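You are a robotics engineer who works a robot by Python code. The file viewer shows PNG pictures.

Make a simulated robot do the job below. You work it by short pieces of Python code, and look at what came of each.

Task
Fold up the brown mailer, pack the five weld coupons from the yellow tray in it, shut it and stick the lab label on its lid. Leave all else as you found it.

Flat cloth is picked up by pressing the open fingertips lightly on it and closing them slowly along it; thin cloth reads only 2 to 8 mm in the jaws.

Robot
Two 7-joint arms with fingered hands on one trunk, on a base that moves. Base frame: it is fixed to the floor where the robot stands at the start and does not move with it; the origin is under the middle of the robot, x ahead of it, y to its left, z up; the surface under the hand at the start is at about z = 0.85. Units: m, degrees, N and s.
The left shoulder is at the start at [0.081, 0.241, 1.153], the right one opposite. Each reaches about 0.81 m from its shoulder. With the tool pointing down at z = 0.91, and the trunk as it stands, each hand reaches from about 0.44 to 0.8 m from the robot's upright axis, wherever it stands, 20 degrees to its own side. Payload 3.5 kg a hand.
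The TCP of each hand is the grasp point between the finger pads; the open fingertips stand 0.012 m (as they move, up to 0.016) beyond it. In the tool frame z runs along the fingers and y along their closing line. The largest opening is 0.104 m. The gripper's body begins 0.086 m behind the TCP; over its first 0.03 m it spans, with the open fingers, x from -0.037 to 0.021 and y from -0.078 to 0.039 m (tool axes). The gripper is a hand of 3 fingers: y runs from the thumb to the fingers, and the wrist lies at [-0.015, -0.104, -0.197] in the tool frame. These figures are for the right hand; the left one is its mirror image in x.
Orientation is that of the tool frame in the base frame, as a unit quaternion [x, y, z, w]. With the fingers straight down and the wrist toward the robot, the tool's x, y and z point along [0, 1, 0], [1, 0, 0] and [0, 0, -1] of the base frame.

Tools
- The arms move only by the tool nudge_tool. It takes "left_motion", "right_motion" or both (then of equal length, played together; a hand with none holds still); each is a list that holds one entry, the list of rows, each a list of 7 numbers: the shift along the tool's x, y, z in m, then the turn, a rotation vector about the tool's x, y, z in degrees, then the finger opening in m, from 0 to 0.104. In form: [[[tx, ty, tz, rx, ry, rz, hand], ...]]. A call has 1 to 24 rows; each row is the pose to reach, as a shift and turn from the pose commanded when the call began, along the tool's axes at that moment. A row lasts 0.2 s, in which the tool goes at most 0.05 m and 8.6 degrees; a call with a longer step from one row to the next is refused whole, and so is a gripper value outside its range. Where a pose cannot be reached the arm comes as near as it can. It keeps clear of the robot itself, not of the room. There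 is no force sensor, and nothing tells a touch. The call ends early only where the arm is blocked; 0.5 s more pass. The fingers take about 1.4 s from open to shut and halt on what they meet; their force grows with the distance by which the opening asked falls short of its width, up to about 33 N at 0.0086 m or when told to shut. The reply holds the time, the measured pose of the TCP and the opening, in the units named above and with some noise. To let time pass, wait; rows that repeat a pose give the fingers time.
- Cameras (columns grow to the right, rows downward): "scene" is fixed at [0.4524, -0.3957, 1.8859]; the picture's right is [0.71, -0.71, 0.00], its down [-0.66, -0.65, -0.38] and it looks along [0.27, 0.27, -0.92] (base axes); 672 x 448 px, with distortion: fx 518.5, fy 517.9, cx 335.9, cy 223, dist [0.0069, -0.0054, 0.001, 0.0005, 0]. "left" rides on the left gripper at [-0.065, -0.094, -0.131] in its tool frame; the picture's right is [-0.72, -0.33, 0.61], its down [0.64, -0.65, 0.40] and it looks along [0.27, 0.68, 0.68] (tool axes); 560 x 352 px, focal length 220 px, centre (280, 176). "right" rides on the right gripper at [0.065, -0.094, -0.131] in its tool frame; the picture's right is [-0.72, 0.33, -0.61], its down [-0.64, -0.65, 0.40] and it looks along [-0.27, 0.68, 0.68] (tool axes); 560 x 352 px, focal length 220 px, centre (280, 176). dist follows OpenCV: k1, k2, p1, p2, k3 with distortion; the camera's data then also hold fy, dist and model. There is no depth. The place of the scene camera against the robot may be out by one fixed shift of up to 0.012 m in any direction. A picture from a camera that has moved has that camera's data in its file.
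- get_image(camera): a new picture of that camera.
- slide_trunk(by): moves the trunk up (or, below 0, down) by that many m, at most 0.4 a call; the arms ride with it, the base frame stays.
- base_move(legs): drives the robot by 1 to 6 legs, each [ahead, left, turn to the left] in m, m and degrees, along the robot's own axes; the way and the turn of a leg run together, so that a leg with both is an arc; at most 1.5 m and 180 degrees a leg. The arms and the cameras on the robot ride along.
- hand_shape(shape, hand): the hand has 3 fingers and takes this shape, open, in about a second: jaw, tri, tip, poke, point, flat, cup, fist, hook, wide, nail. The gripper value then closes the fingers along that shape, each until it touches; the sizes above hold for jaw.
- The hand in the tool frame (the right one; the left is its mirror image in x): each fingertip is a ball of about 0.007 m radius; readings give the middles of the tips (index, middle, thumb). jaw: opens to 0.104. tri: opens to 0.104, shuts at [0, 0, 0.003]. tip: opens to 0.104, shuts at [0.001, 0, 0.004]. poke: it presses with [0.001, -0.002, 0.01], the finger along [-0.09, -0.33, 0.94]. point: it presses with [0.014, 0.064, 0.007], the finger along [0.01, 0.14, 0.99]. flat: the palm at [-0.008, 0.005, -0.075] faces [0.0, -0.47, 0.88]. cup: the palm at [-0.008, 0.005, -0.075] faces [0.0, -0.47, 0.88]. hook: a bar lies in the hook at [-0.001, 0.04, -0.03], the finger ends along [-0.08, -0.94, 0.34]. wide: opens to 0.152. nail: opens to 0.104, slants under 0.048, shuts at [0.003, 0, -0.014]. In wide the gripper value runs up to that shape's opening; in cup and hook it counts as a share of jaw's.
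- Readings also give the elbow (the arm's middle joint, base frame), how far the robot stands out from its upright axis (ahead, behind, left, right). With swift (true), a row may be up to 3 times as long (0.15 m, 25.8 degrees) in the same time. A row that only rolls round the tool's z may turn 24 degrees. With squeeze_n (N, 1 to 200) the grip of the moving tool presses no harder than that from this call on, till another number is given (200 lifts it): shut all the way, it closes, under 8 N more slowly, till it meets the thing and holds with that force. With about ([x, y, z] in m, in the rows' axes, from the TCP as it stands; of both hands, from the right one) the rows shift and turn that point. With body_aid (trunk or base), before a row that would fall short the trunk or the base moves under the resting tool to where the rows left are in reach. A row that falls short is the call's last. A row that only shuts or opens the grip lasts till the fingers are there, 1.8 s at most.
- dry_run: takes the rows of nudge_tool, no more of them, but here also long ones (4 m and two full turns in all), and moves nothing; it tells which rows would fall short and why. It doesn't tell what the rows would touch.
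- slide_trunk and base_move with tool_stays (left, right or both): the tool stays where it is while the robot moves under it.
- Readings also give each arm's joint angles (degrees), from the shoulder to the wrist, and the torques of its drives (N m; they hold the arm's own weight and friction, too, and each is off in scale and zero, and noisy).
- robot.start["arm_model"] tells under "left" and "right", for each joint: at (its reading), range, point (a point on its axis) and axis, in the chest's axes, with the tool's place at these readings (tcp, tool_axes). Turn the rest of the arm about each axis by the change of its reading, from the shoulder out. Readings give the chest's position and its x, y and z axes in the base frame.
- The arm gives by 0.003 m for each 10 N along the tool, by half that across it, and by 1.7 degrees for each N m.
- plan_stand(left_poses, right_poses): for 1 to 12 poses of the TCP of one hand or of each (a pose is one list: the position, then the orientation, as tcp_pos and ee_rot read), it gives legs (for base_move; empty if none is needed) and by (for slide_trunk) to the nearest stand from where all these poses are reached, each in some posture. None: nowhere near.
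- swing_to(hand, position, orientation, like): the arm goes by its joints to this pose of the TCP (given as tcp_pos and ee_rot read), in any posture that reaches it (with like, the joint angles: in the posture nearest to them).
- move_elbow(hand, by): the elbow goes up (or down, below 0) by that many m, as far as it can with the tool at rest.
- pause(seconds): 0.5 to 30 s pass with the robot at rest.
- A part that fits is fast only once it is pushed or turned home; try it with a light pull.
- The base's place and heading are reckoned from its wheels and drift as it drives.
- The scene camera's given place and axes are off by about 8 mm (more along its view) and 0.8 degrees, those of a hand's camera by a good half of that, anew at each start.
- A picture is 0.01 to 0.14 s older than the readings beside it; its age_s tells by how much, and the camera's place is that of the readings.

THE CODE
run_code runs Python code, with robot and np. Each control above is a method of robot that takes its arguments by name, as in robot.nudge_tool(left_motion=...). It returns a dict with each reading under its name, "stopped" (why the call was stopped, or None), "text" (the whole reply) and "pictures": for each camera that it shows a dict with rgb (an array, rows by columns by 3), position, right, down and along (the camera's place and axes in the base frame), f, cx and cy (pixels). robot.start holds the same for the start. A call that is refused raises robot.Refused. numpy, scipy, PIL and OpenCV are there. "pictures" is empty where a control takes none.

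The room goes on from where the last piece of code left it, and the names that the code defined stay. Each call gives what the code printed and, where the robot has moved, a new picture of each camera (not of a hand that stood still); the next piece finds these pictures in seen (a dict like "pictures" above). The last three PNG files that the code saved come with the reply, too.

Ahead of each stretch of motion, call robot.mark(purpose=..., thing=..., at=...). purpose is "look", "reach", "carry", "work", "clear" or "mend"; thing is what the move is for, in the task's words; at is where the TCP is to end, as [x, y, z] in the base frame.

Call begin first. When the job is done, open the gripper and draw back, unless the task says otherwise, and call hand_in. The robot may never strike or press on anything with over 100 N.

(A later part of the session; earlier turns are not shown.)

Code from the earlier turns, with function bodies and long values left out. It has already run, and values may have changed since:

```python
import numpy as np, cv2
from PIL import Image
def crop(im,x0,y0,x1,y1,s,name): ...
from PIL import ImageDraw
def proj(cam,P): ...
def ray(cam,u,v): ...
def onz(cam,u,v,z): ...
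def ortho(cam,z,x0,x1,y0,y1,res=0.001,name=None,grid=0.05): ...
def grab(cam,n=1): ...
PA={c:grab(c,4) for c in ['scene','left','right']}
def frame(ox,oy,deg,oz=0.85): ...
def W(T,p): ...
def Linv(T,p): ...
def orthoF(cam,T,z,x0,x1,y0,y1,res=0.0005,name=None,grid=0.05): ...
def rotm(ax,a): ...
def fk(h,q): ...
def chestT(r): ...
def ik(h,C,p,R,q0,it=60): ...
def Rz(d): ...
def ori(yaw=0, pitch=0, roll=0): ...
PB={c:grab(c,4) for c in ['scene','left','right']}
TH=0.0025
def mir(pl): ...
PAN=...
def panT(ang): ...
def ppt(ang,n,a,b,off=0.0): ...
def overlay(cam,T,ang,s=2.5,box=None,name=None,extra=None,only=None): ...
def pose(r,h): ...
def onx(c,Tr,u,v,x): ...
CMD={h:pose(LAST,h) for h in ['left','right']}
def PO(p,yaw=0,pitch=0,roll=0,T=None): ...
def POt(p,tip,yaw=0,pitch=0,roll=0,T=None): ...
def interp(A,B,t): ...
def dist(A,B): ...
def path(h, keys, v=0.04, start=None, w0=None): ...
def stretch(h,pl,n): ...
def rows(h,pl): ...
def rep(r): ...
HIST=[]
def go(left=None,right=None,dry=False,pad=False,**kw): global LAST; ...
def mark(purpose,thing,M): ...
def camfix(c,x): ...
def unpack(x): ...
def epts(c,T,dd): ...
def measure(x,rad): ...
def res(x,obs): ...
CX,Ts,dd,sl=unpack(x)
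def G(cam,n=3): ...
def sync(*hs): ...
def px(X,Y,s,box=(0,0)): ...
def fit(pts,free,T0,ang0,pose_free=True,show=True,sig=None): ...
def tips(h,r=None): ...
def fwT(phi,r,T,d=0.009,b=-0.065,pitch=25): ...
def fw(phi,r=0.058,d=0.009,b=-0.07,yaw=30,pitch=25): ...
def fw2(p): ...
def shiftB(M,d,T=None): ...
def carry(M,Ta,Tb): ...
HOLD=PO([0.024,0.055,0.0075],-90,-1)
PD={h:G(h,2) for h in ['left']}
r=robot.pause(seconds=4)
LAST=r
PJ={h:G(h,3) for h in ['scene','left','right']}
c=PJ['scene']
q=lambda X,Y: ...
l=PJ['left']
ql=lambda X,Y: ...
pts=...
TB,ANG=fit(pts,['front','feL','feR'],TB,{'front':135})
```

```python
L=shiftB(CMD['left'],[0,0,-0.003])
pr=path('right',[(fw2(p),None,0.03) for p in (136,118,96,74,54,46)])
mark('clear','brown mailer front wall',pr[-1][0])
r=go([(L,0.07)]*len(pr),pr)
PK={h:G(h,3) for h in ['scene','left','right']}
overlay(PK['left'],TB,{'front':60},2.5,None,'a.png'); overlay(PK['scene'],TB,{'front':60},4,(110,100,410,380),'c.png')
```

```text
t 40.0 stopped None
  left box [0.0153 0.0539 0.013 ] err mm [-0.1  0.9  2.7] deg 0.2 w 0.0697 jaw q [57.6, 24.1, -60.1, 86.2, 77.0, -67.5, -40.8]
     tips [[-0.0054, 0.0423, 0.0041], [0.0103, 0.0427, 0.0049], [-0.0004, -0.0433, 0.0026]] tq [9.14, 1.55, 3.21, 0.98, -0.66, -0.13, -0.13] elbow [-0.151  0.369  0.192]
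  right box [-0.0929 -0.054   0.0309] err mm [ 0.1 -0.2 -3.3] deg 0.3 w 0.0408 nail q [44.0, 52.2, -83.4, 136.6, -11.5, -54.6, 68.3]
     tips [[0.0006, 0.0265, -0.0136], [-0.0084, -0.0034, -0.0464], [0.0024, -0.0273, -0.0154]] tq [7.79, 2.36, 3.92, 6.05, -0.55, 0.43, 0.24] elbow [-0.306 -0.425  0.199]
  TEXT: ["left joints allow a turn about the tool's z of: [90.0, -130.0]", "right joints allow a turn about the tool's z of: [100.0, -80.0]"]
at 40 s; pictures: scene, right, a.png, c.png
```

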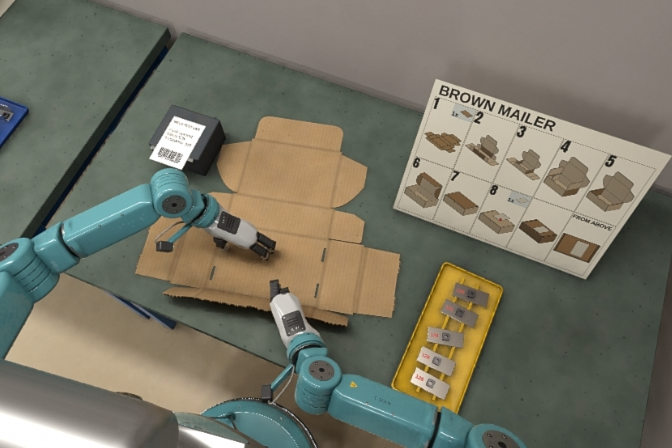

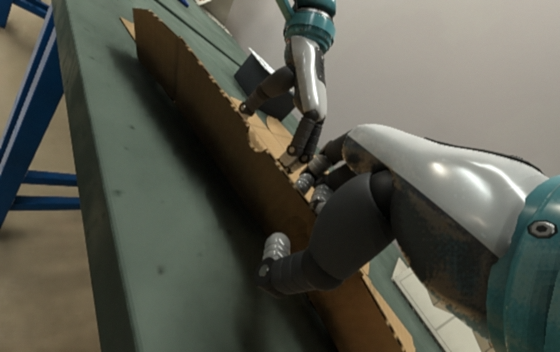

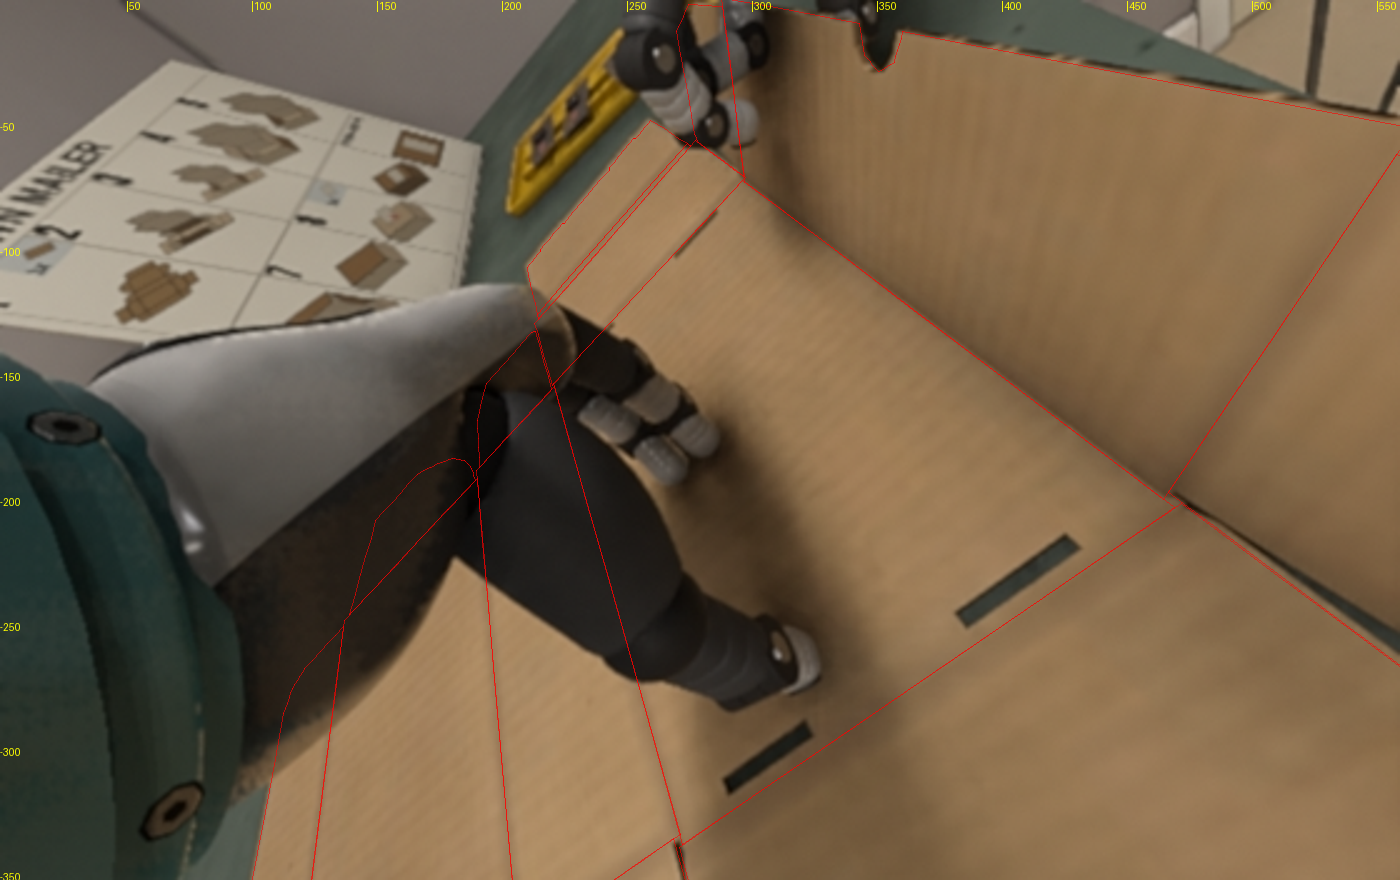

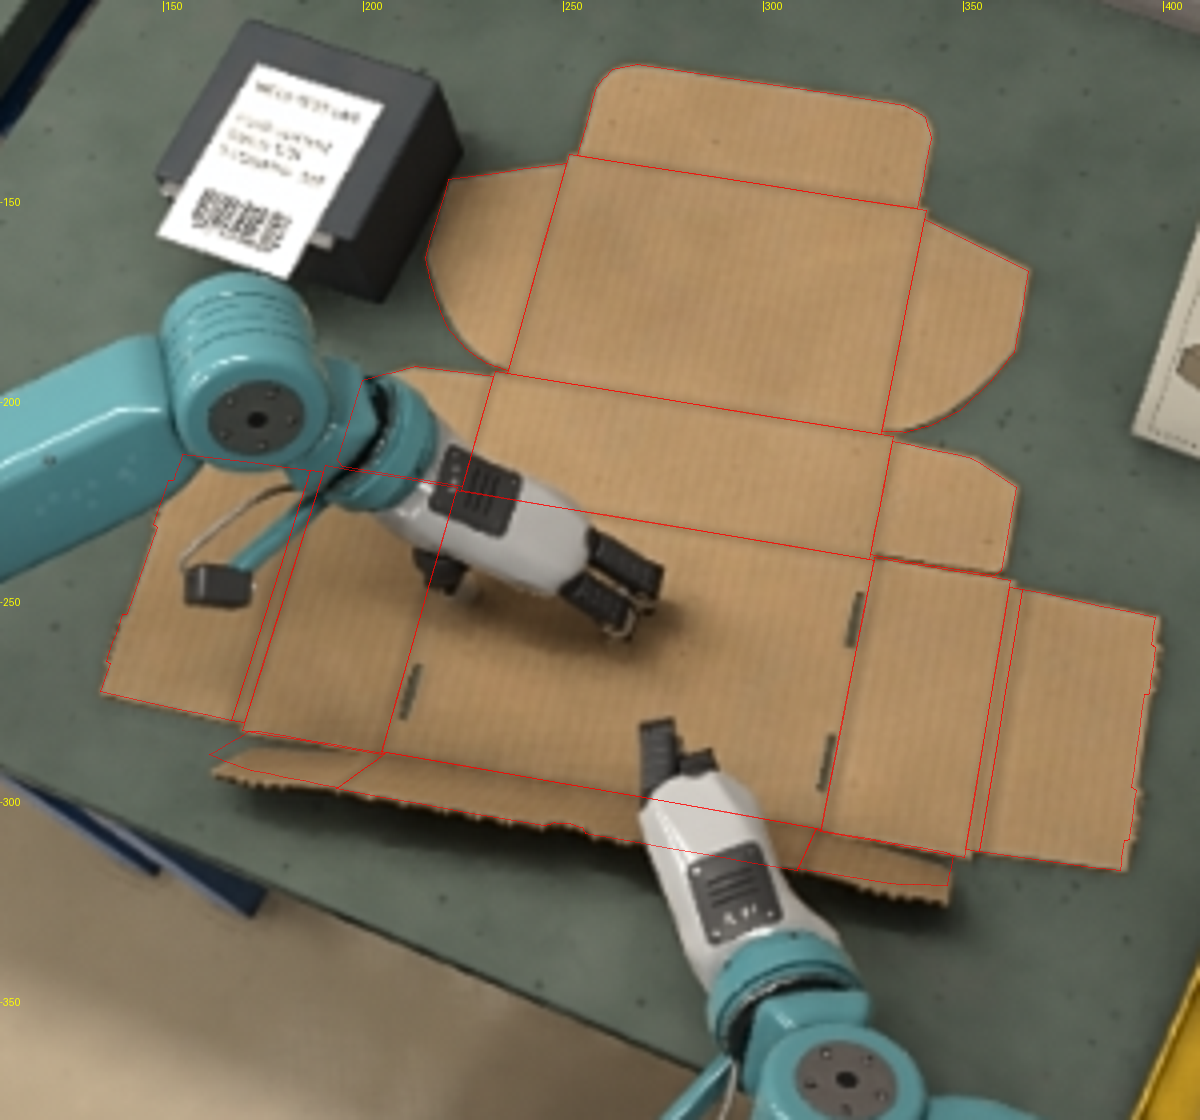

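```python
ANG={'front':59.5,'feL':-8,'feR':-8}
def two(a,c,l1,l2,sg):
    d=c-a; L=min(np.linalg.norm(d),l1+l2-1e-6); u=d/np.linalg.norm(d); x=(l1*l1-l2*l2+L*L)/(2*L); h=np.sqrt(max(l1*l1-x*x,0))
    return a+u*x+sg*np.array([u[1],-u[0]])*h
def handcaps(h,shape,w,tp=None):
    # capsules (name,p,q,r) in the tool frame
    nail=shape=='nail' and w<0.048; y=w/2+0.0075
    if tp is None:
        if nail: tp=[[0.001,y-0.001,-0.014],[-0.0085,-0.0035,-0.047],[0.002,-y,-0.015]]
        elif shape=='nail': tp=[[0.0,y,0.003],[-0.0085,-0.003,-0.044],[0,-y,0.002]]
        else: tp=[[0.006,y,0.004],[-0.011,y,0.004],[0,-y,0.0025]]
    else:
        tp=np.array(tp,float)*([1,1,1] if h=='right' else [-1,1,1])
    tp=np.array(tp,float); C=[]
    for k,(nm,xm) in enumerate([('index',0.0075),('middle',-0.0145)]):
        t=tp[k,1:]; mcp=np.array([0.030,-0.079])
        a=np.radians((68 if nail else 14+8*w/0.104) if (k==0 or shape!='nail') else 140)
        dip=t+0.015*np.array([np.sin(a),-np.cos(a)]); pip=two(mcp,dip,0.047,0.026,1)
        P=[np.r_[tp[k,0],t],np.r_[tp[k,0]*.85+xm*.15,dip],np.r_[tp[k,0]*.55+xm*.45,pip],np.r_[xm,mcp]]
        C+=[(nm+'1',P[0],P[1],0.0072),(nm+'2',P[1],P[2],0.008),(nm+'3',P[2],P[3],0.0092)]
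    t=tp[2,1:]; tb=np.array([-0.021,-0.093]); a=np.radians(70 if nail else 22-22*w/0.104)
    ip=t+0.020*np.array([-np.sin(a),-np.cos(a)]); mp=two(tb,ip,0.048,0.034,-1)
    P=[np.r_[tp[2,0],t],np.r_[tp[2,0],ip],np.r_[0.002,mp],np.r_[0.003,tb]]
    C+=[('thumb1',P[0],P[1],0.008),('thumb2',P[1],P[2],0.010),('thumb3',P[2]*.7+P[3]*.3,P[2]*.25+P[3]*.75,0.017),('thumb3',P[2],P[3],0.012)]
    for xx in (0.008,-0.014):
        C+=[('palm',np.array([xx,0.026,-0.083]),np.array([xx*0.8-0.002,-0.035,-0.122]),0.015)]
    C+=[('flange',np.array([-0.010,-0.055,-0.135]),np.array([-0.013,-0.066,-0.148]),0.034),('wrist',np.array([-0.035,-0.104,-0.197]),np.array([0.005,-0.104,-0.197]),0.047),
        ('camera',np.array([0.066,-0.100,-0.137]),np.array([0.070,-0.110,-0.147]),0.02),('camera',np.array([0.066,-0.104,-0.14]),np.array([0.015,-0.072,-0.15]),0.006)]
    if h=='left': C=[(n,p*[-1,1,1],q*[-1,1,1],r_) for n,p,q,r_ in C]
    return C
def drawhand(I,cam,M,C,s,box=(0,0),col=(0,255,0,200)):
    D=ImageDraw.Draw(I,'RGBA')
    for n,p,q,r_ in C:
        pq=W(M,np.array([p,q])); z=(pq-cam['position'])@cam['along']
        if z.min()<0.04: continue
        uv=(proj(cam,pq)-np.array(box[:2])+0.5)*s-0.5; rr=r_*cam['f']/z*s
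        D.line([tuple(uv[0]),tuple(uv[1])],fill=col)
        for k in (0,1): D.ellipse([uv[k,0]-rr[k],uv[k,1]-rr[k],uv[k,0]+rr[k],uv[k,1]+rr[k]],outline=col)
    return I
def showhands(cam,r,s,box,name,T=None,ang=None):
    I=overlay(cam,TB if T is None else T,ang,s,box)
    for h in ('left','right'): drawhand(I,cam,pose(r,h),handcaps(h,r[h+'_shape'],r[h+'_gripper_width'],r[h+'_fingertips']),s,box or (0,0))
    I.save(name)
rJ=[x for x in HIST if x['clock']==34.2][0]
showhands(PJ['right'],rJ,3,(160,0,560,352),'a.png'); showhands(PJ['left'],rJ,3.5,(60,0,400,300),'b.png'); showhands(PK['scene'],LAST,5,(130,160,380,430),'c.png')
```

```text
at 40 s; pictures: a.png, b.png, c.png
```

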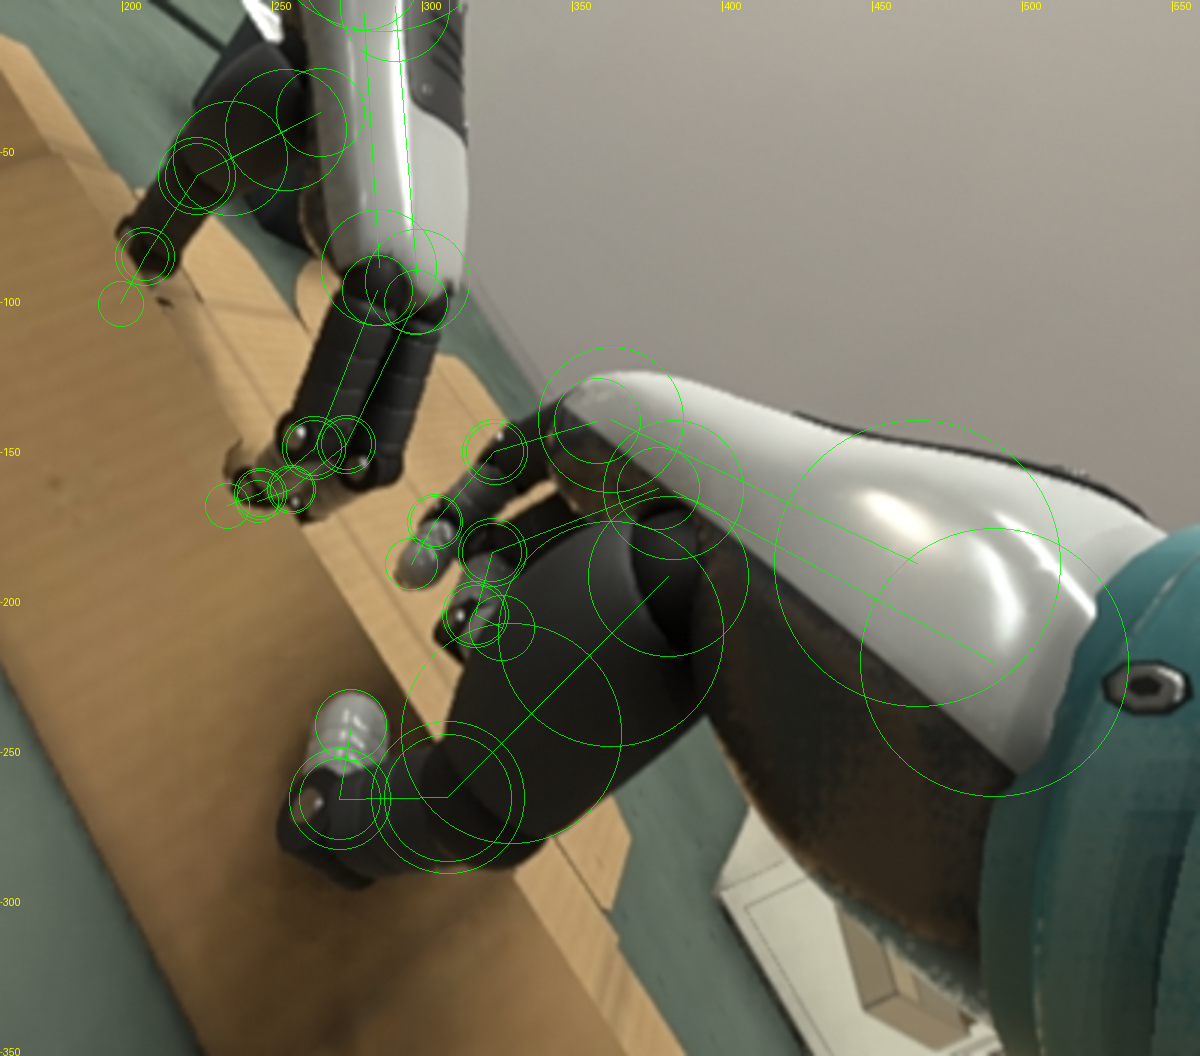

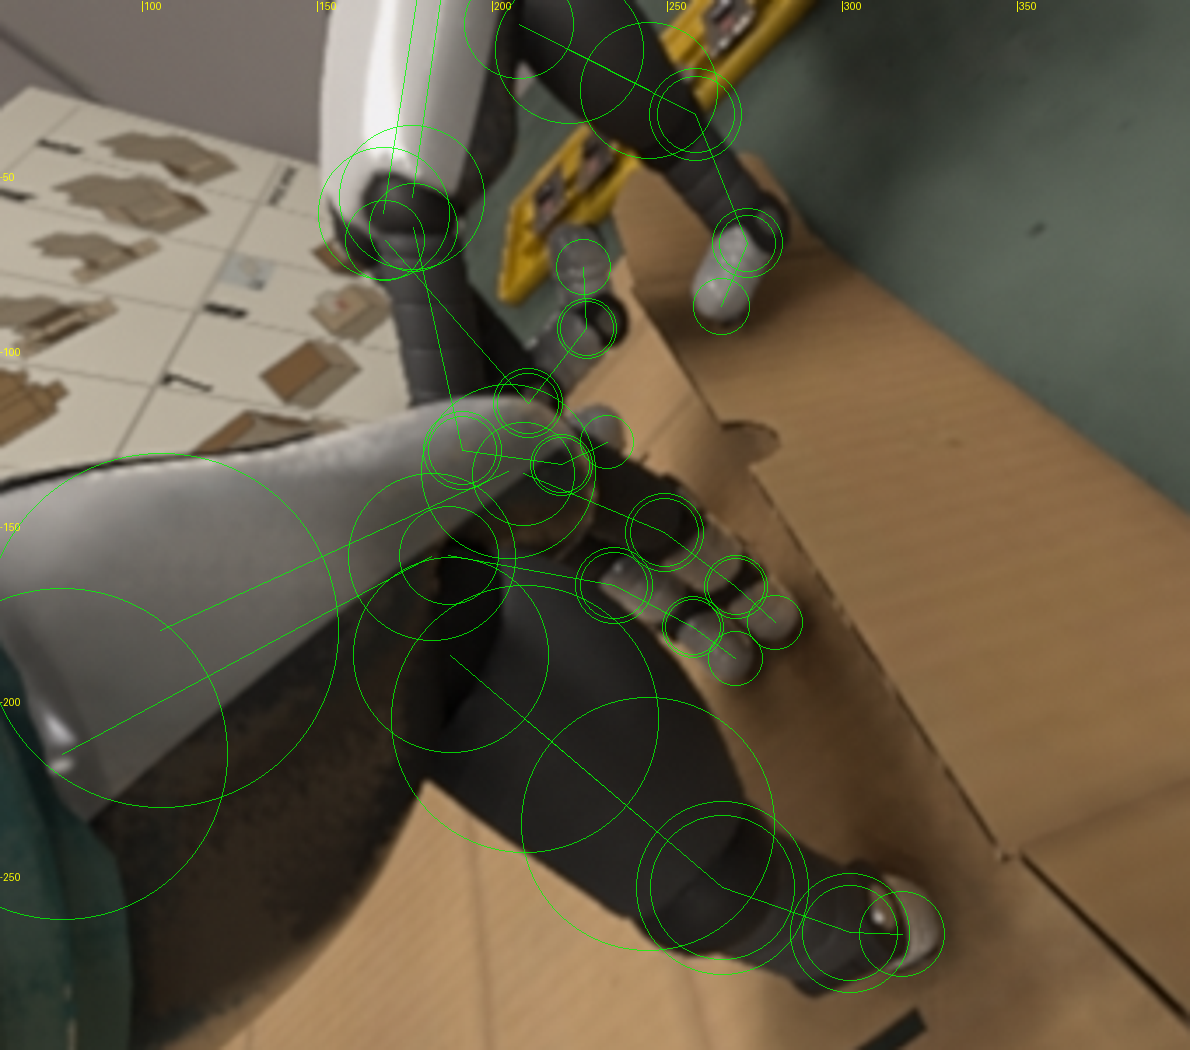

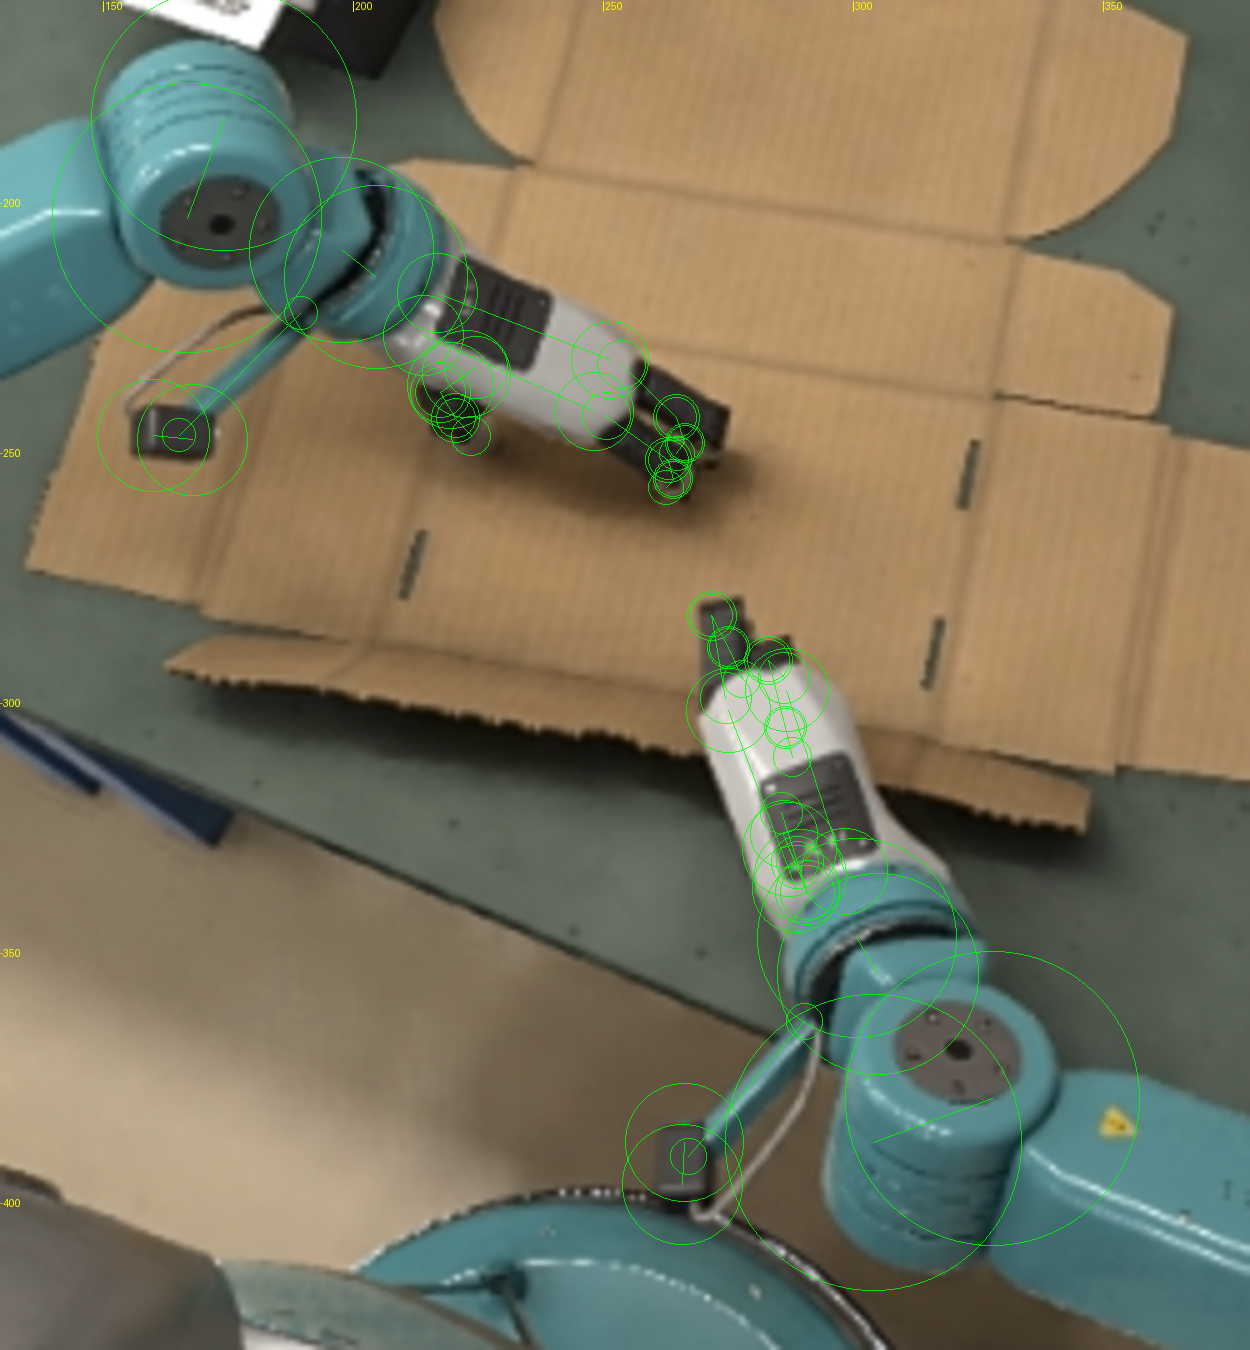

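```python
from matplotlib.path import Path as MPath
```

```text
Traceback (most recent call last):
  File "code31", line 2, in <module>
    from matplotlib.path import Path as MPath
ModuleNotFoundError: No module named 'matplotlib'
at 40 s; pictures: none, as the robot has not moved
```

```python
SC=camfix(PA['scene'],CX['scene']); Z0=TB[2,3]
b1=onz(SC,225,137.3,Z0); b2=onz(SC,205,175,Z0)
zs=np.arange(0.04,0.14,0.001); e=[np.linalg.norm(proj(SC,b1+[0,0,z])-[218.3,118.3])+np.linalg.norm(proj(SC,b2+[0,0,z])-[197.8,159.6]) for z in zs]; HD=zs[np.argmin(e)]; print('dispenser h',HD,min(e))
DISP=np.array([onz(SC,u,v,Z0+HD) for u,v in [(171.5,104.8),(218.3,118.3),(197.8,159.6),(148.5,143.3)]]); print(np.round(Linv(TB,DISP),3))
LAB=np.array([onz(SC,u,v,Z0+HD+0.002) for u,v in [(174,115.5),(205.6,126),(181.5,169.5),(149.3,158.7)]]); print('label',np.round(Linv(TB,LAB),3))
TRAY=np.array([onz(SC,u,v,Z0+0.018) for u,v in [(444,260.5),(505,286),(455.5,420),(390,387)]]); print('tray',np.round(Linv(TB,TRAY),3))
STAND=np.array([onz(SC,u,v,Z0) for u,v in [(393,208.5),(586,279.5)]]); print('stand',np.round(Linv(TB,STAND),3))
def polyd(P,pl):
    pl=np.array(pl); a=pl; b=np.roll(pl,-1,0); ab=b-a; ap=P[:,None,:]-a[None]
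    t=np.clip((ap*ab).sum(2)/(ab*ab).sum(1),0,1); d=np.linalg.norm(ap-t[...,None]*ab,axis=2).min(1)
    cond=((a[None,:,1]>P[:,None,1])!=(b[None,:,1]>P[:,None,1]))&(P[:,None,0]<ab[None,:,0]*(P[:,None,1]-a[None,:,1])/(ab[None,:,1]+1e-12)+a[None,:,0])
    return np.where(cond.sum(1)%2==1,0,d)
def spheres(h,M,shape,w,tp=None):
    P=[];R=[];N=[]
    for n,p,q,r_ in handcaps(h,shape,w,tp):
        if n=='wrist': p=q=(p+q)/2; r_=0.05
        k=max(1,int(np.linalg.norm(p-q)/0.004))+1
        for t in np.linspace(0,1,k): P.append(p*(1-t)+q*t); R.append(r_); N.append(n)
    return W(M,np.array(P)),np.array(R),np.array(N)
def clear(h,M,shape,w,ang,T=None,other=None,lim=0.004,tp=None):
    T=TB if T is None else T
    P,R,N=spheres(h,M,shape,w,tp); out={}
    def add(o,d):
        for n in set(N[d<lim]): out[(n,o)]=d[N==n].min()
    for n,Tp in panT(ang).items():
        Q=Linv(T@Tp,P); add(n,np.hypot(polyd(Q[:,:2],PAN[n][3]),Q[:,2]-TH/2)-TH/2-R)
    add('table',P[:,2]-Z0-R)
    for n,pl,z in [('DISP',DISP,HD),('LABEL',LAB,HD+0.002),('TRAY',TRAY,0.025)]:
        add(n,np.hypot(polyd(P[:,:2],pl[:,:2]),np.maximum(P[:,2]-Z0-z,0))-R-0.006)
    sd=STAND[1]-STAND[0]; sn=np.array([-sd[1],sd[0],0]); sn/=np.linalg.norm(sn); sp=np.array([STAND[0],STAND[1],STAND[1]+0.15*sn,STAND[0]+0.15*sn])
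    add('STAND',np.hypot(polyd(P[:,:2],sp[:,:2]),np.maximum(P[:,2]-Z0-0.27,0))-R)
    if other is not None:
        P2,R2,N2=spheres(*other); D=np.linalg.norm(P[:,None]-P2[None],axis=2)-R[:,None]-R2[None]; add('OTHER',D.min(1)-0.004)
    return ' '.join(f'{a}|{b}:{d*1000:.0f}' for (a,b),d in sorted(out.items(),key=lambda kv:kv[1]))
def draw3(hands,ang,name=None,T=None,s=1500):
    T=TB if T is None else T
    I=Image.new('RGB',(1500,760),'white'); D=ImageDraw.Draw(I,'RGBA')
    V=[lambda p:(380-p[1]*s*0.8,480-p[0]*s*0.8),lambda p:(1130-p[1]*s*0.8,350-p[2]*s*0.8),lambda p:(1130+p[0]*s*0.8,740-p[2]*s*0.8)]
    for v in V:
        for n,Tp in panT(ang).items():
            P=W(Tp,[(a,b,TH/2) for a,b in PAN[n][3]]); D.polygon([v(p) for p in P],fill=(200,150,80,40),outline=(120,70,0,255))
        for (h,M,shape,w),col in zip(hands,[(0,120,0,200),(0,0,220,200),(200,0,0,200)]):
            P,R,N=spheres(h,M,shape,w); P=Linv(T,P)
            for p,r_ in zip(P,R):
                u,vv=v(p); rr=r_*s*0.8; D.ellipse([u-rr,vv-rr,u+rr,vv+rr],fill=col[:3]+(25,),outline=col[:3]+(60,))
    if name: I.save(name)
    return I
def reach(h,poses,q0=None):
    q=LAST[h+'_joint angles'] if q0 is None else q0; C=chestT(LAST); o=[]
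    for M in poses:
        q,ep,er,mg,pts=ik(h,C,M[:3,3],M[:3,:3],q,30); o.append(round(mg) if ep<0.002 and er<1 else 'X%.0f'%(ep*1000))
    return o
print(np.round(np.linalg.inv(frame(*LAST['robot x, y, heading'],0))@TB,3))
```

```text
dispenser h 0.07600000000000004 2.1234320426592963
[[0.299 0.279 0.076]
 [0.283 0.168 0.076]
 [0.175 0.183 0.076]
 [0.195 0.297 0.076]]
label [[0.272 0.264 0.078]
 [0.258 0.189 0.078]
 [0.145 0.209 0.078]
 [0.158 0.283 0.078]]
tray [[ 0.065 -0.359  0.018]
 [ 0.032 -0.486  0.018]
 [-0.239 -0.409  0.018]
 [-0.203 -0.283  0.018]]
stand [[ 0.172 -0.241  0.   ]
 [ 0.082 -0.655  0.   ]]
[[ 0.998 -0.065  0.     0.463]
 [ 0.065  0.998  0.    -0.018]
 [ 0.     0.     1.     0.851]
 [ 0.     0.     0.     1.   ]]
at 40 s; pictures: none, as the robot has not moved
```

```python
sync('right')
TT=np.array([0.002,-0.0275,-0.015])
Lh=('left',CMD['left'],'jaw',0.07)
E0=POt([0.116,-0.199,0.016],TT,80,5)
W1=POt([-0.135,-0.075,0.062],TT,36,22); W2=POt([-0.115,-0.10,0.10],TT,45,20); W3=POt([0.02,-0.19,0.085],TT,70,8)
pr=path('right',[(W1,None,0.03),(W2,None,0.045),(W3,None,0.045),(POt([0.108,-0.202,0.035],TT,80,5),None,0.045),(E0,None,0.02)])
for M,w in pr: print(np.round(Linv(TB,W(M,TT)),3),clear('right',M,'nail',w,ANG,other=Lh))
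go(None,pr,dry=True)
# swing by the ear
TP=np.array([0.003,0,-0.014])
for phi in (0,20,40,60,75,90):
    a=dict(ANG,back=phi,beR=90); p=ppt(a,'beR',0.117,-0.164); M=POt(p,TP,85+5*min(1,phi/30),0,-0*phi)
    for roll in (0,0.25*phi):
        M=POt(p,TP,85+5*min(1,phi/30),0,-roll); print(phi,roll,np.round(p,3),np.round(Linv(TB,W(M,[-0.015,-0.104,-0.197])),3),reach('right',[M]),clear('right',M,'nail',0.0025,a,other=Lh),'  L:',clear(*Lh,a,lim=0.002).replace('base','b'))
```

```text
[-0.128 -0.071  0.048] 
[-0.135 -0.075  0.062] 
[-0.125 -0.088  0.081] 
[-0.115 -0.1    0.1  ] 
[-0.082 -0.123  0.096] 
[-0.048 -0.146  0.093] 
[-0.014 -0.168  0.089] 
[ 0.02  -0.19   0.085] 
[ 0.049 -0.194  0.068] 
[ 0.079 -0.198  0.052] 
[ 0.108 -0.202  0.035] wrist|STAND:-0
[ 0.112 -0.201  0.025] wrist|STAND:-4
[ 0.116 -0.199  0.016] wrist|STAND:-7
13 rows; every row is in reach
right fingertips at the last pose, as now bent (base frame): [[0.781, -0.095, 0.869], [0.805, -0.121, 0.9], [0.804, -0.145, 0.866]]
0 0 [ 0.117 -0.112  0.053] [ 0.126 -0.217  0.236] [30] middle2|beR:-3 middle1|beR:-3 index1|beR:-1 thumb1|beR:-0 wrist|STAND:2   L: index1|b:-3 middle1|b:-3 thumb1|b:-3 index1|table:-1 middle1|table:-1 thumb1|table:-0
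0 0.0 [ 0.117 -0.112  0.053] [ 0.126 -0.217  0.236] [30] middle2|beR:-3 middle1|beR:-3 index1|beR:-1 thumb1|beR:-0 wrist|STAND:2   L: index1|b:-3 middle1|b:-3 thumb1|b:-3 index1|table:-1 middle1|table:-1 thumb1|table:-0
20 0 [ 0.097 -0.112  0.065] [ 0.112 -0.216  0.248] [46] middle2|beR:-1 index1|beR:-1 middle1|beR:-1 thumb1|beR:-0   L: index1|b:-3 middle1|b:-3 thumb1|b:-3 index1|table:-1 middle1|table:-1 thumb1|table:-0
20 5.0 [ 0.097 -0.112  0.065] [ 0.096 -0.216  0.249] [27] middle2|beR:-2 middle1|beR:-1 index1|beR:-1 thumb1|beR:-0   L: index1|b:-3 middle1|b:-3 thumb1|b:-3 index1|table:-1 middle1|table:-1 thumb1|table:-0
40 0 [ 0.074 -0.112  0.069] [ 0.092 -0.216  0.252] [47] middle2|beR:-1 index1|beR:-1 thumb1|beR:-0 middle1|beR:-0   L: index1|b:-3 middle1|b:-3 thumb1|b:-3 index1|table:-1 middle1|table:-1 thumb1|table:-0
40 10.0 [ 0.074 -0.112  0.069] [ 0.059 -0.216  0.252] [22] middle2|beR:-1 index1|beR:-1 thumb1|beR:-0 middle1|beR:0   L: index1|b:-3 middle1|b:-3 thumb1|b:-3 index1|table:-1 middle1|table:-1 thumb1|table:-0
60 0 [ 0.05  -0.112  0.064] [ 0.068 -0.216  0.247] [48] middle2|beR:-2 middle1|beR:-1 index1|beR:-1 thumb1|beR:-0   L: index1|b:-3 middle1|b:-3 thumb1|b:-3 index1|table:-1 middle1|table:-1 thumb1|table:-0
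60 15.0 [ 0.05  -0.112  0.064] [ 0.02  -0.216  0.246] [13] middle2|beR:-1 index1|beR:-1 thumb1|beR:-1 middle1|beR:-0   L: index1|b:-3 middle1|b:-3 thumb1|b:-3 index1|table:-1 middle1|table:-1 thumb1|table:-0
75 0 [ 0.035 -0.112  0.056] [ 0.053 -0.216  0.239] [48] middle1|beR:-4 middle2|beR:-3 index1|beR:-1 thumb1|beR:-1   L: index1|b:-3 middle1|b:-3 thumb1|b:-3 index1|table:-1 middle1|table:-1 thumb1|table:-0
75 18.75 [ 0.035 -0.112  0.056] [-0.007 -0.216  0.235] [7] middle2|beR:-2 middle1|beR:-1 index1|beR:-1 thumb1|beR:-1   L: index1|b:-3 middle1|b:-3 thumb1|b:-3 index1|table:-1 middle1|table:-1 thumb1|table:-0
90 0 [ 0.022 -0.112  0.044] [ 0.04  -0.216  0.227] [22] middle1|beR:-6 middle2|beR:-3 index1|beR:-1 thumb1|beR:-1 flange|duR:2   L: wrist|duL:-8 index1|b:-3 middle1|b:-3 thumb1|b:-3 index1|table:-1 middle1|table:-1 thumb1|table:-0
90 22.5 [ 0.022 -0.112  0.044] [-0.031 -0.216  0.22 ] [1] middle2|beR:-3 middle1|beR:-2 index1|beR:-1 thumb1|beR:-1   L: wrist|duL:-8 index1|b:-3 middle1|b:-3 thumb1|b:-3 index1|table:-1 middle1|table:-1 thumb1|table:-0
at 40 s; pictures: scene
```

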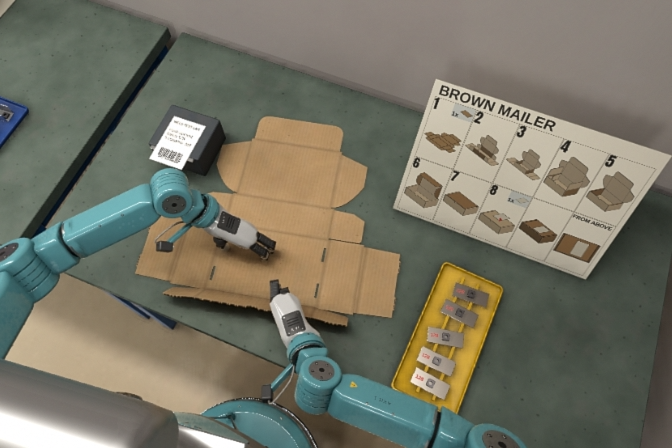

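```python
def tri(obs):
    A=np.zeros((3,3)); b=np.zeros(3)
    for c,(u,v) in obs:
        d=ray(c,u,v); Q=np.eye(3)-np.outer(d,d); A+=Q; b+=Q@c['position']
    p=np.linalg.solve(A,b); return p,[np.round(proj(c,p)-uv,1) for c,uv in obs]
p,e=tri([(SC,(435.7,78.8)),(camfix(PB['right'],CX['right']),(367.5,94))]); print('sheet top left',np.round(Linv(TB,p),3),e)
sd=STAND[1]-STAND[0]; sn=np.array([-sd[1],sd[0],0]); sn/=np.linalg.norm(sn); print('set back',(p-STAND[0])@sn,'height',p[2]-Z0)
LEAN=((p-STAND[0])@sn)/(p[2]-Z0)
import inspect
def clear(h,M,shape,w,ang,T=None,other=None,lim=0.004,tp=None,skip=()):
    T=TB if T is None else T
    P,R,N=spheres(h,M,shape,w,tp); out={}
    def add(o,d):
        for n in set(N[d<lim]):
            if o not in skip: out[(n,o)]=d[N==n].min()
    for n,Tp in panT(ang).items():
        Q=Linv(T@Tp,P); add(n,np.hypot(polyd(Q[:,:2],PAN[n][3]),Q[:,2]-TH/2)-TH/2-R)
    add('table',P[:,2]-Z0-R)
    for n,pl,z in [('DISP',DISP,HD),('LABEL',LAB,HD+0.002),('TRAY',TRAY,0.025)]:
        add(n,np.hypot(polyd(P[:,:2],pl[:,:2]),np.maximum(P[:,2]-Z0-z,0))-R-0.006)
    sp=np.array([STAND[0],STAND[1],STAND[1]+0.2*sn,STAND[0]+0.2*sn]); Ps=P-sn*LEAN*np.maximum(P[:,2:3]-Z0-R[:,None]*0.3,0)
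    add('STAND',np.hypot(polyd(Ps[:,:2],sp[:,:2]),np.maximum(P[:,2]-Z0-0.27,0))-R-0.006)
    if other is not None:
        P2,R2,N2=spheres(*other); D=np.linalg.norm(P[:,None]-P2[None],axis=2)-R[:,None]-R2[None]; add('OTHER',D.min(1)-0.004)
    return ' '.join(f'{a}|{b}:{d*1000:.0f}' for (a,b),d in sorted(out.items(),key=lambda kv:kv[1]))
s=clear('right',E0,'nail',0.04,ANG,other=Lh); print('clear:',s)
if 'STAND' not in s:
    mark('reach','brown mailer back right ear',E0)
    Lp=shiftB(CMD['left'],[0,0,-0.002])
    r=go([(Lp,0.07)]*len(pr),pr); print(np.round(tips('right'),4))
    c=G('right',4); overlay(c,TB,ANG,6,(200,150,380,320),'a.png',extra=W(TB,tips('right')))
    c=G('left',4); overlay(c,TB,ANG,3,(100,0,400,200),'b.png',extra=W(TB,tips('right')))
```

```text
sheet top left [ 0.319 -0.271  0.265] [array([-0.1, -0.1]), array([0. , 0.1])]
set back 0.15048617016867977 height 0.264584713594911
clear: 
t 43.4 stopped None
  left box [0.0152 0.0539 0.0132] err mm [-0.1  0.8  4.9] deg 0.3 w 0.0709 jaw q [57.4, 24.1, -60.2, 86.0, 76.9, -67.3, -41.1]
     tips [[-0.0054, 0.0423, 0.0041], [0.0103, 0.0427, 0.0049], [0.0013, -0.0431, 0.003]] tq [7.8, 0.64, 1.98, 0.01, -1.01, -0.16, -0.13] elbow [-0.148  0.373  0.193]
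  right box [ 0.1215 -0.1709  0.0034] err mm [-1.4  0.2 -0.1] deg 0.3 w 0.0408 nail q [77.6, 22.0, -84.9, 32.9, 126.2, -66.9, -88.2]
     tips [[0.0006, 0.0265, -0.0136], [-0.0084, -0.0034, -0.0464], [0.0009, -0.0277, -0.0151]] tq [19.93, 1.06, 3.64, 1.56, 0.25, 0.12, 0.34] elbow [-0.151 -0.299  0.269]
  TEXT: ["left joints allow a turn about the tool's z of: [90.0, -130.0]", "right joints allow a turn about the tool's z of: [40.0, 0.0]"]
[[ 0.1253 -0.146   0.0193]
 [ 0.1287 -0.1798  0.0493]
 [ 0.1157 -0.1993  0.016 ]]
at 43 s; pictures: scene, right, a.png, b.png
```

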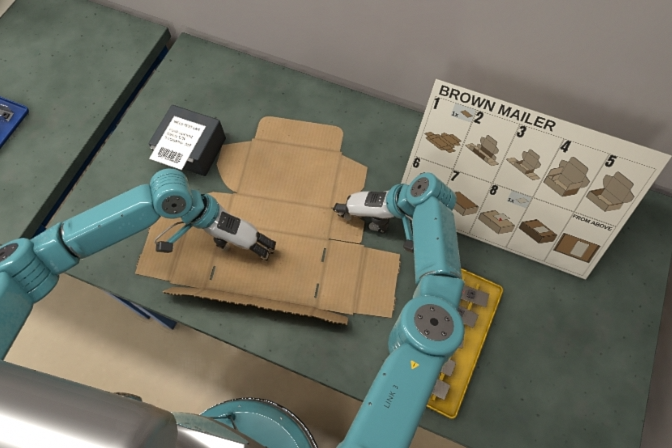

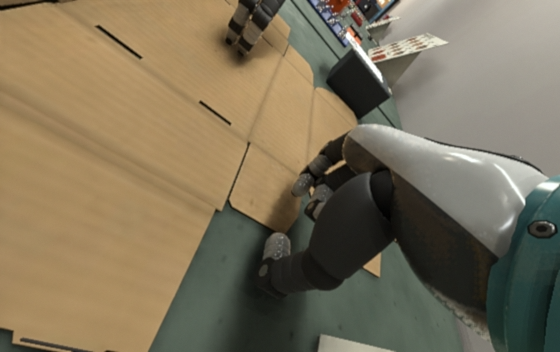

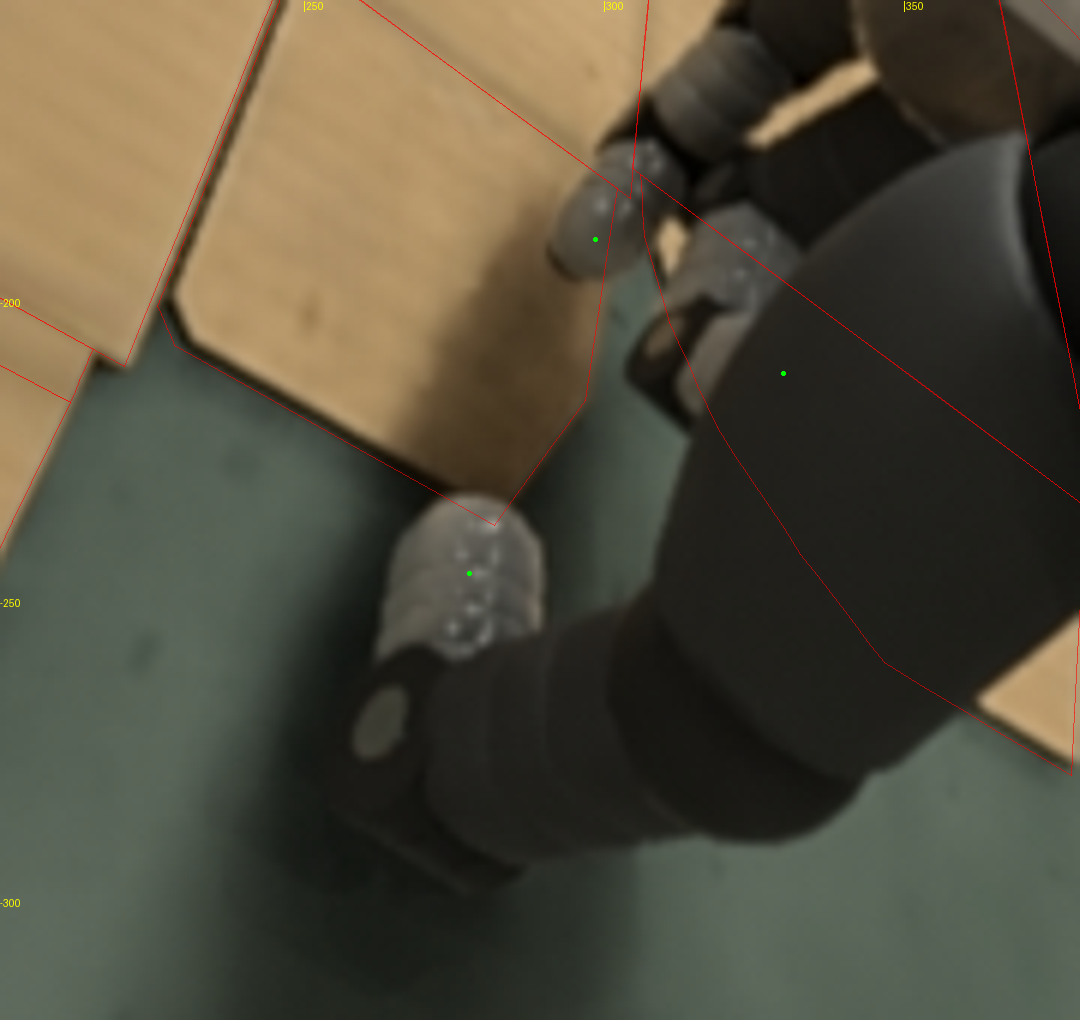

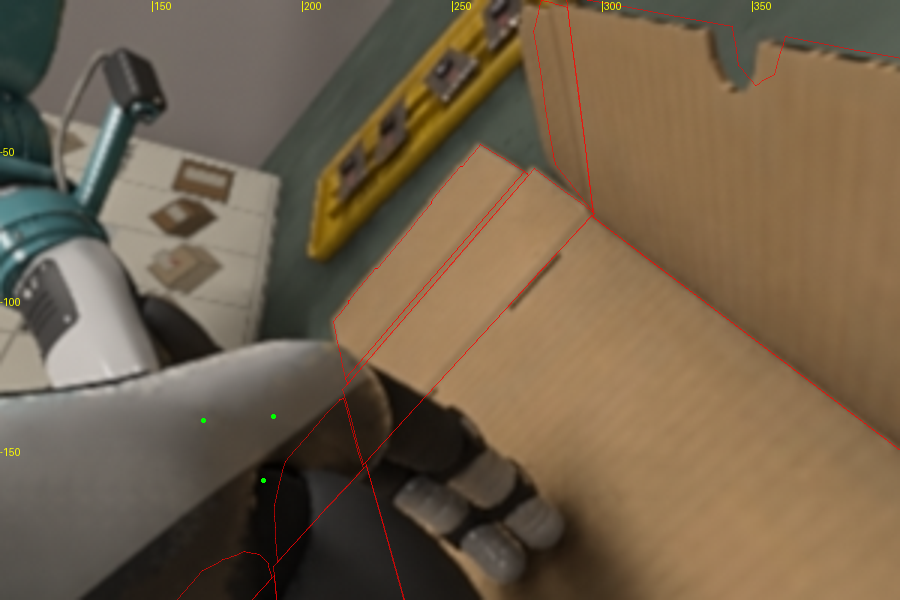

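```python
TT=np.array([0.001,-0.0277,-0.0151])
def earpt(eps,r,d,a=0.116,ang=None,pan='beR',sg=-1):
    A=dict(ANG if ang is None else ang); A[pan]=eps; return ppt(A,pan,a,sg*(0.112+r),-d)
keys=[(POt([0.116,-0.197,0.0075],TT,80,5),None,0.005),(POt([0.116,-0.1855,0.0072],TT,80,5),None,0.004),(POt([0.116,-0.1852,0.012],TT,80,5),None,0.005),(POt([0.116,-0.1842,0.020],TT,80,5),None,0.008)]
mark('work','brown mailer back right ear',keys[-1][0])
pr=path('right',keys)
r=go(None,pr[:5]); print(np.round(tips('right'),4)); c1=G('right',3)
r=go(None,pr[5:]); print(np.round(tips('right'),4)); c2=G('right',3)
overlay(c1,TB,ANG,6,(200,150,380,320),'a.png');overlay(c2,TB,dict(ANG,beR=10),6,(200,150,380,320),'b.png')
```

```text
t 44.9 stopped None
  left box [0.0155 0.0538 0.0132] err mm [0.1 0.8 4.9] deg 0.3 w 0.071 jaw q [57.5, 24.2, -60.1, 86.3, 76.9, -67.4, -40.9]
     tips [[-0.0054, 0.0423, 0.0041], [0.0103, 0.0427, 0.0049], [-0.0003, -0.0429, 0.0028]] tq [7.53, 0.56, 1.81, -0.04, -0.9, -0.08, -0.09] elbow [-0.149  0.369  0.191]
  right box [ 0.1218 -0.1578 -0.0059] err mm [-0.3 -0.6 -0.5] deg 0.2 w 0.0416 nail q [77.9, 21.0, -88.4, 33.5, 128.9, -64.4, -87.9]
     tips [[0.0006, 0.0265, -0.0136], [-0.0084, -0.0034, -0.0464], [0.0006, -0.0284, -0.0154]] tq [19.52, -0.69, 4.48, 1.81, 0.67, -0.11, 0.27] elbow [-0.149 -0.296  0.268]
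  TEXT: ["right joints allow a turn about the tool's z of: [40.0, 0.0]"]
[[ 0.1256 -0.1328  0.0099]
 [ 0.1289 -0.1665  0.04  ]
 [ 0.116  -0.1868  0.007 ]]
t 45.8 stopped None
  left box [0.0158 0.0537 0.0132] err mm [0.4 0.7 4.9] deg 0.4 w 0.0707 jaw q [57.5, 24.2, -60.1, 86.3, 77.0, -67.4, -41.1]
     tips [[-0.0054, 0.0423, 0.0041], [0.0103, 0.0427, 0.0049], [-0.0003, -0.0429, 0.0028]] tq [7.29, 0.74, 2.04, 0.28, -0.7, 0.03, -0.07] elbow [-0.149  0.368  0.192]
  right box [ 0.1227 -0.1586  0.0063] err mm [ 0.7 -2.7 -1.1] deg 0.2 w 0.0412 nail q [79.0, 22.4, -88.3, 36.6, 128.1, -64.3, -85.7]
     tips [[0.0006, 0.0265, -0.0136], [-0.0084, -0.0034, -0.0464], [0.0031, -0.0274, -0.0145]] tq [19.86, -1.72, 4.75, 3.07, 1.0, -0.32, 0.46] elbow [-0.15  -0.301  0.274]
  TEXT: ["right joints allow a turn about the tool's z of: [40.0, 0.0]"]
[[ 0.1265 -0.1337  0.0221]
 [ 0.1299 -0.1674  0.0522]
 [ 0.1148 -0.1862  0.0184]]
at 46 s; pictures: scene, right, a.png, b.png
```

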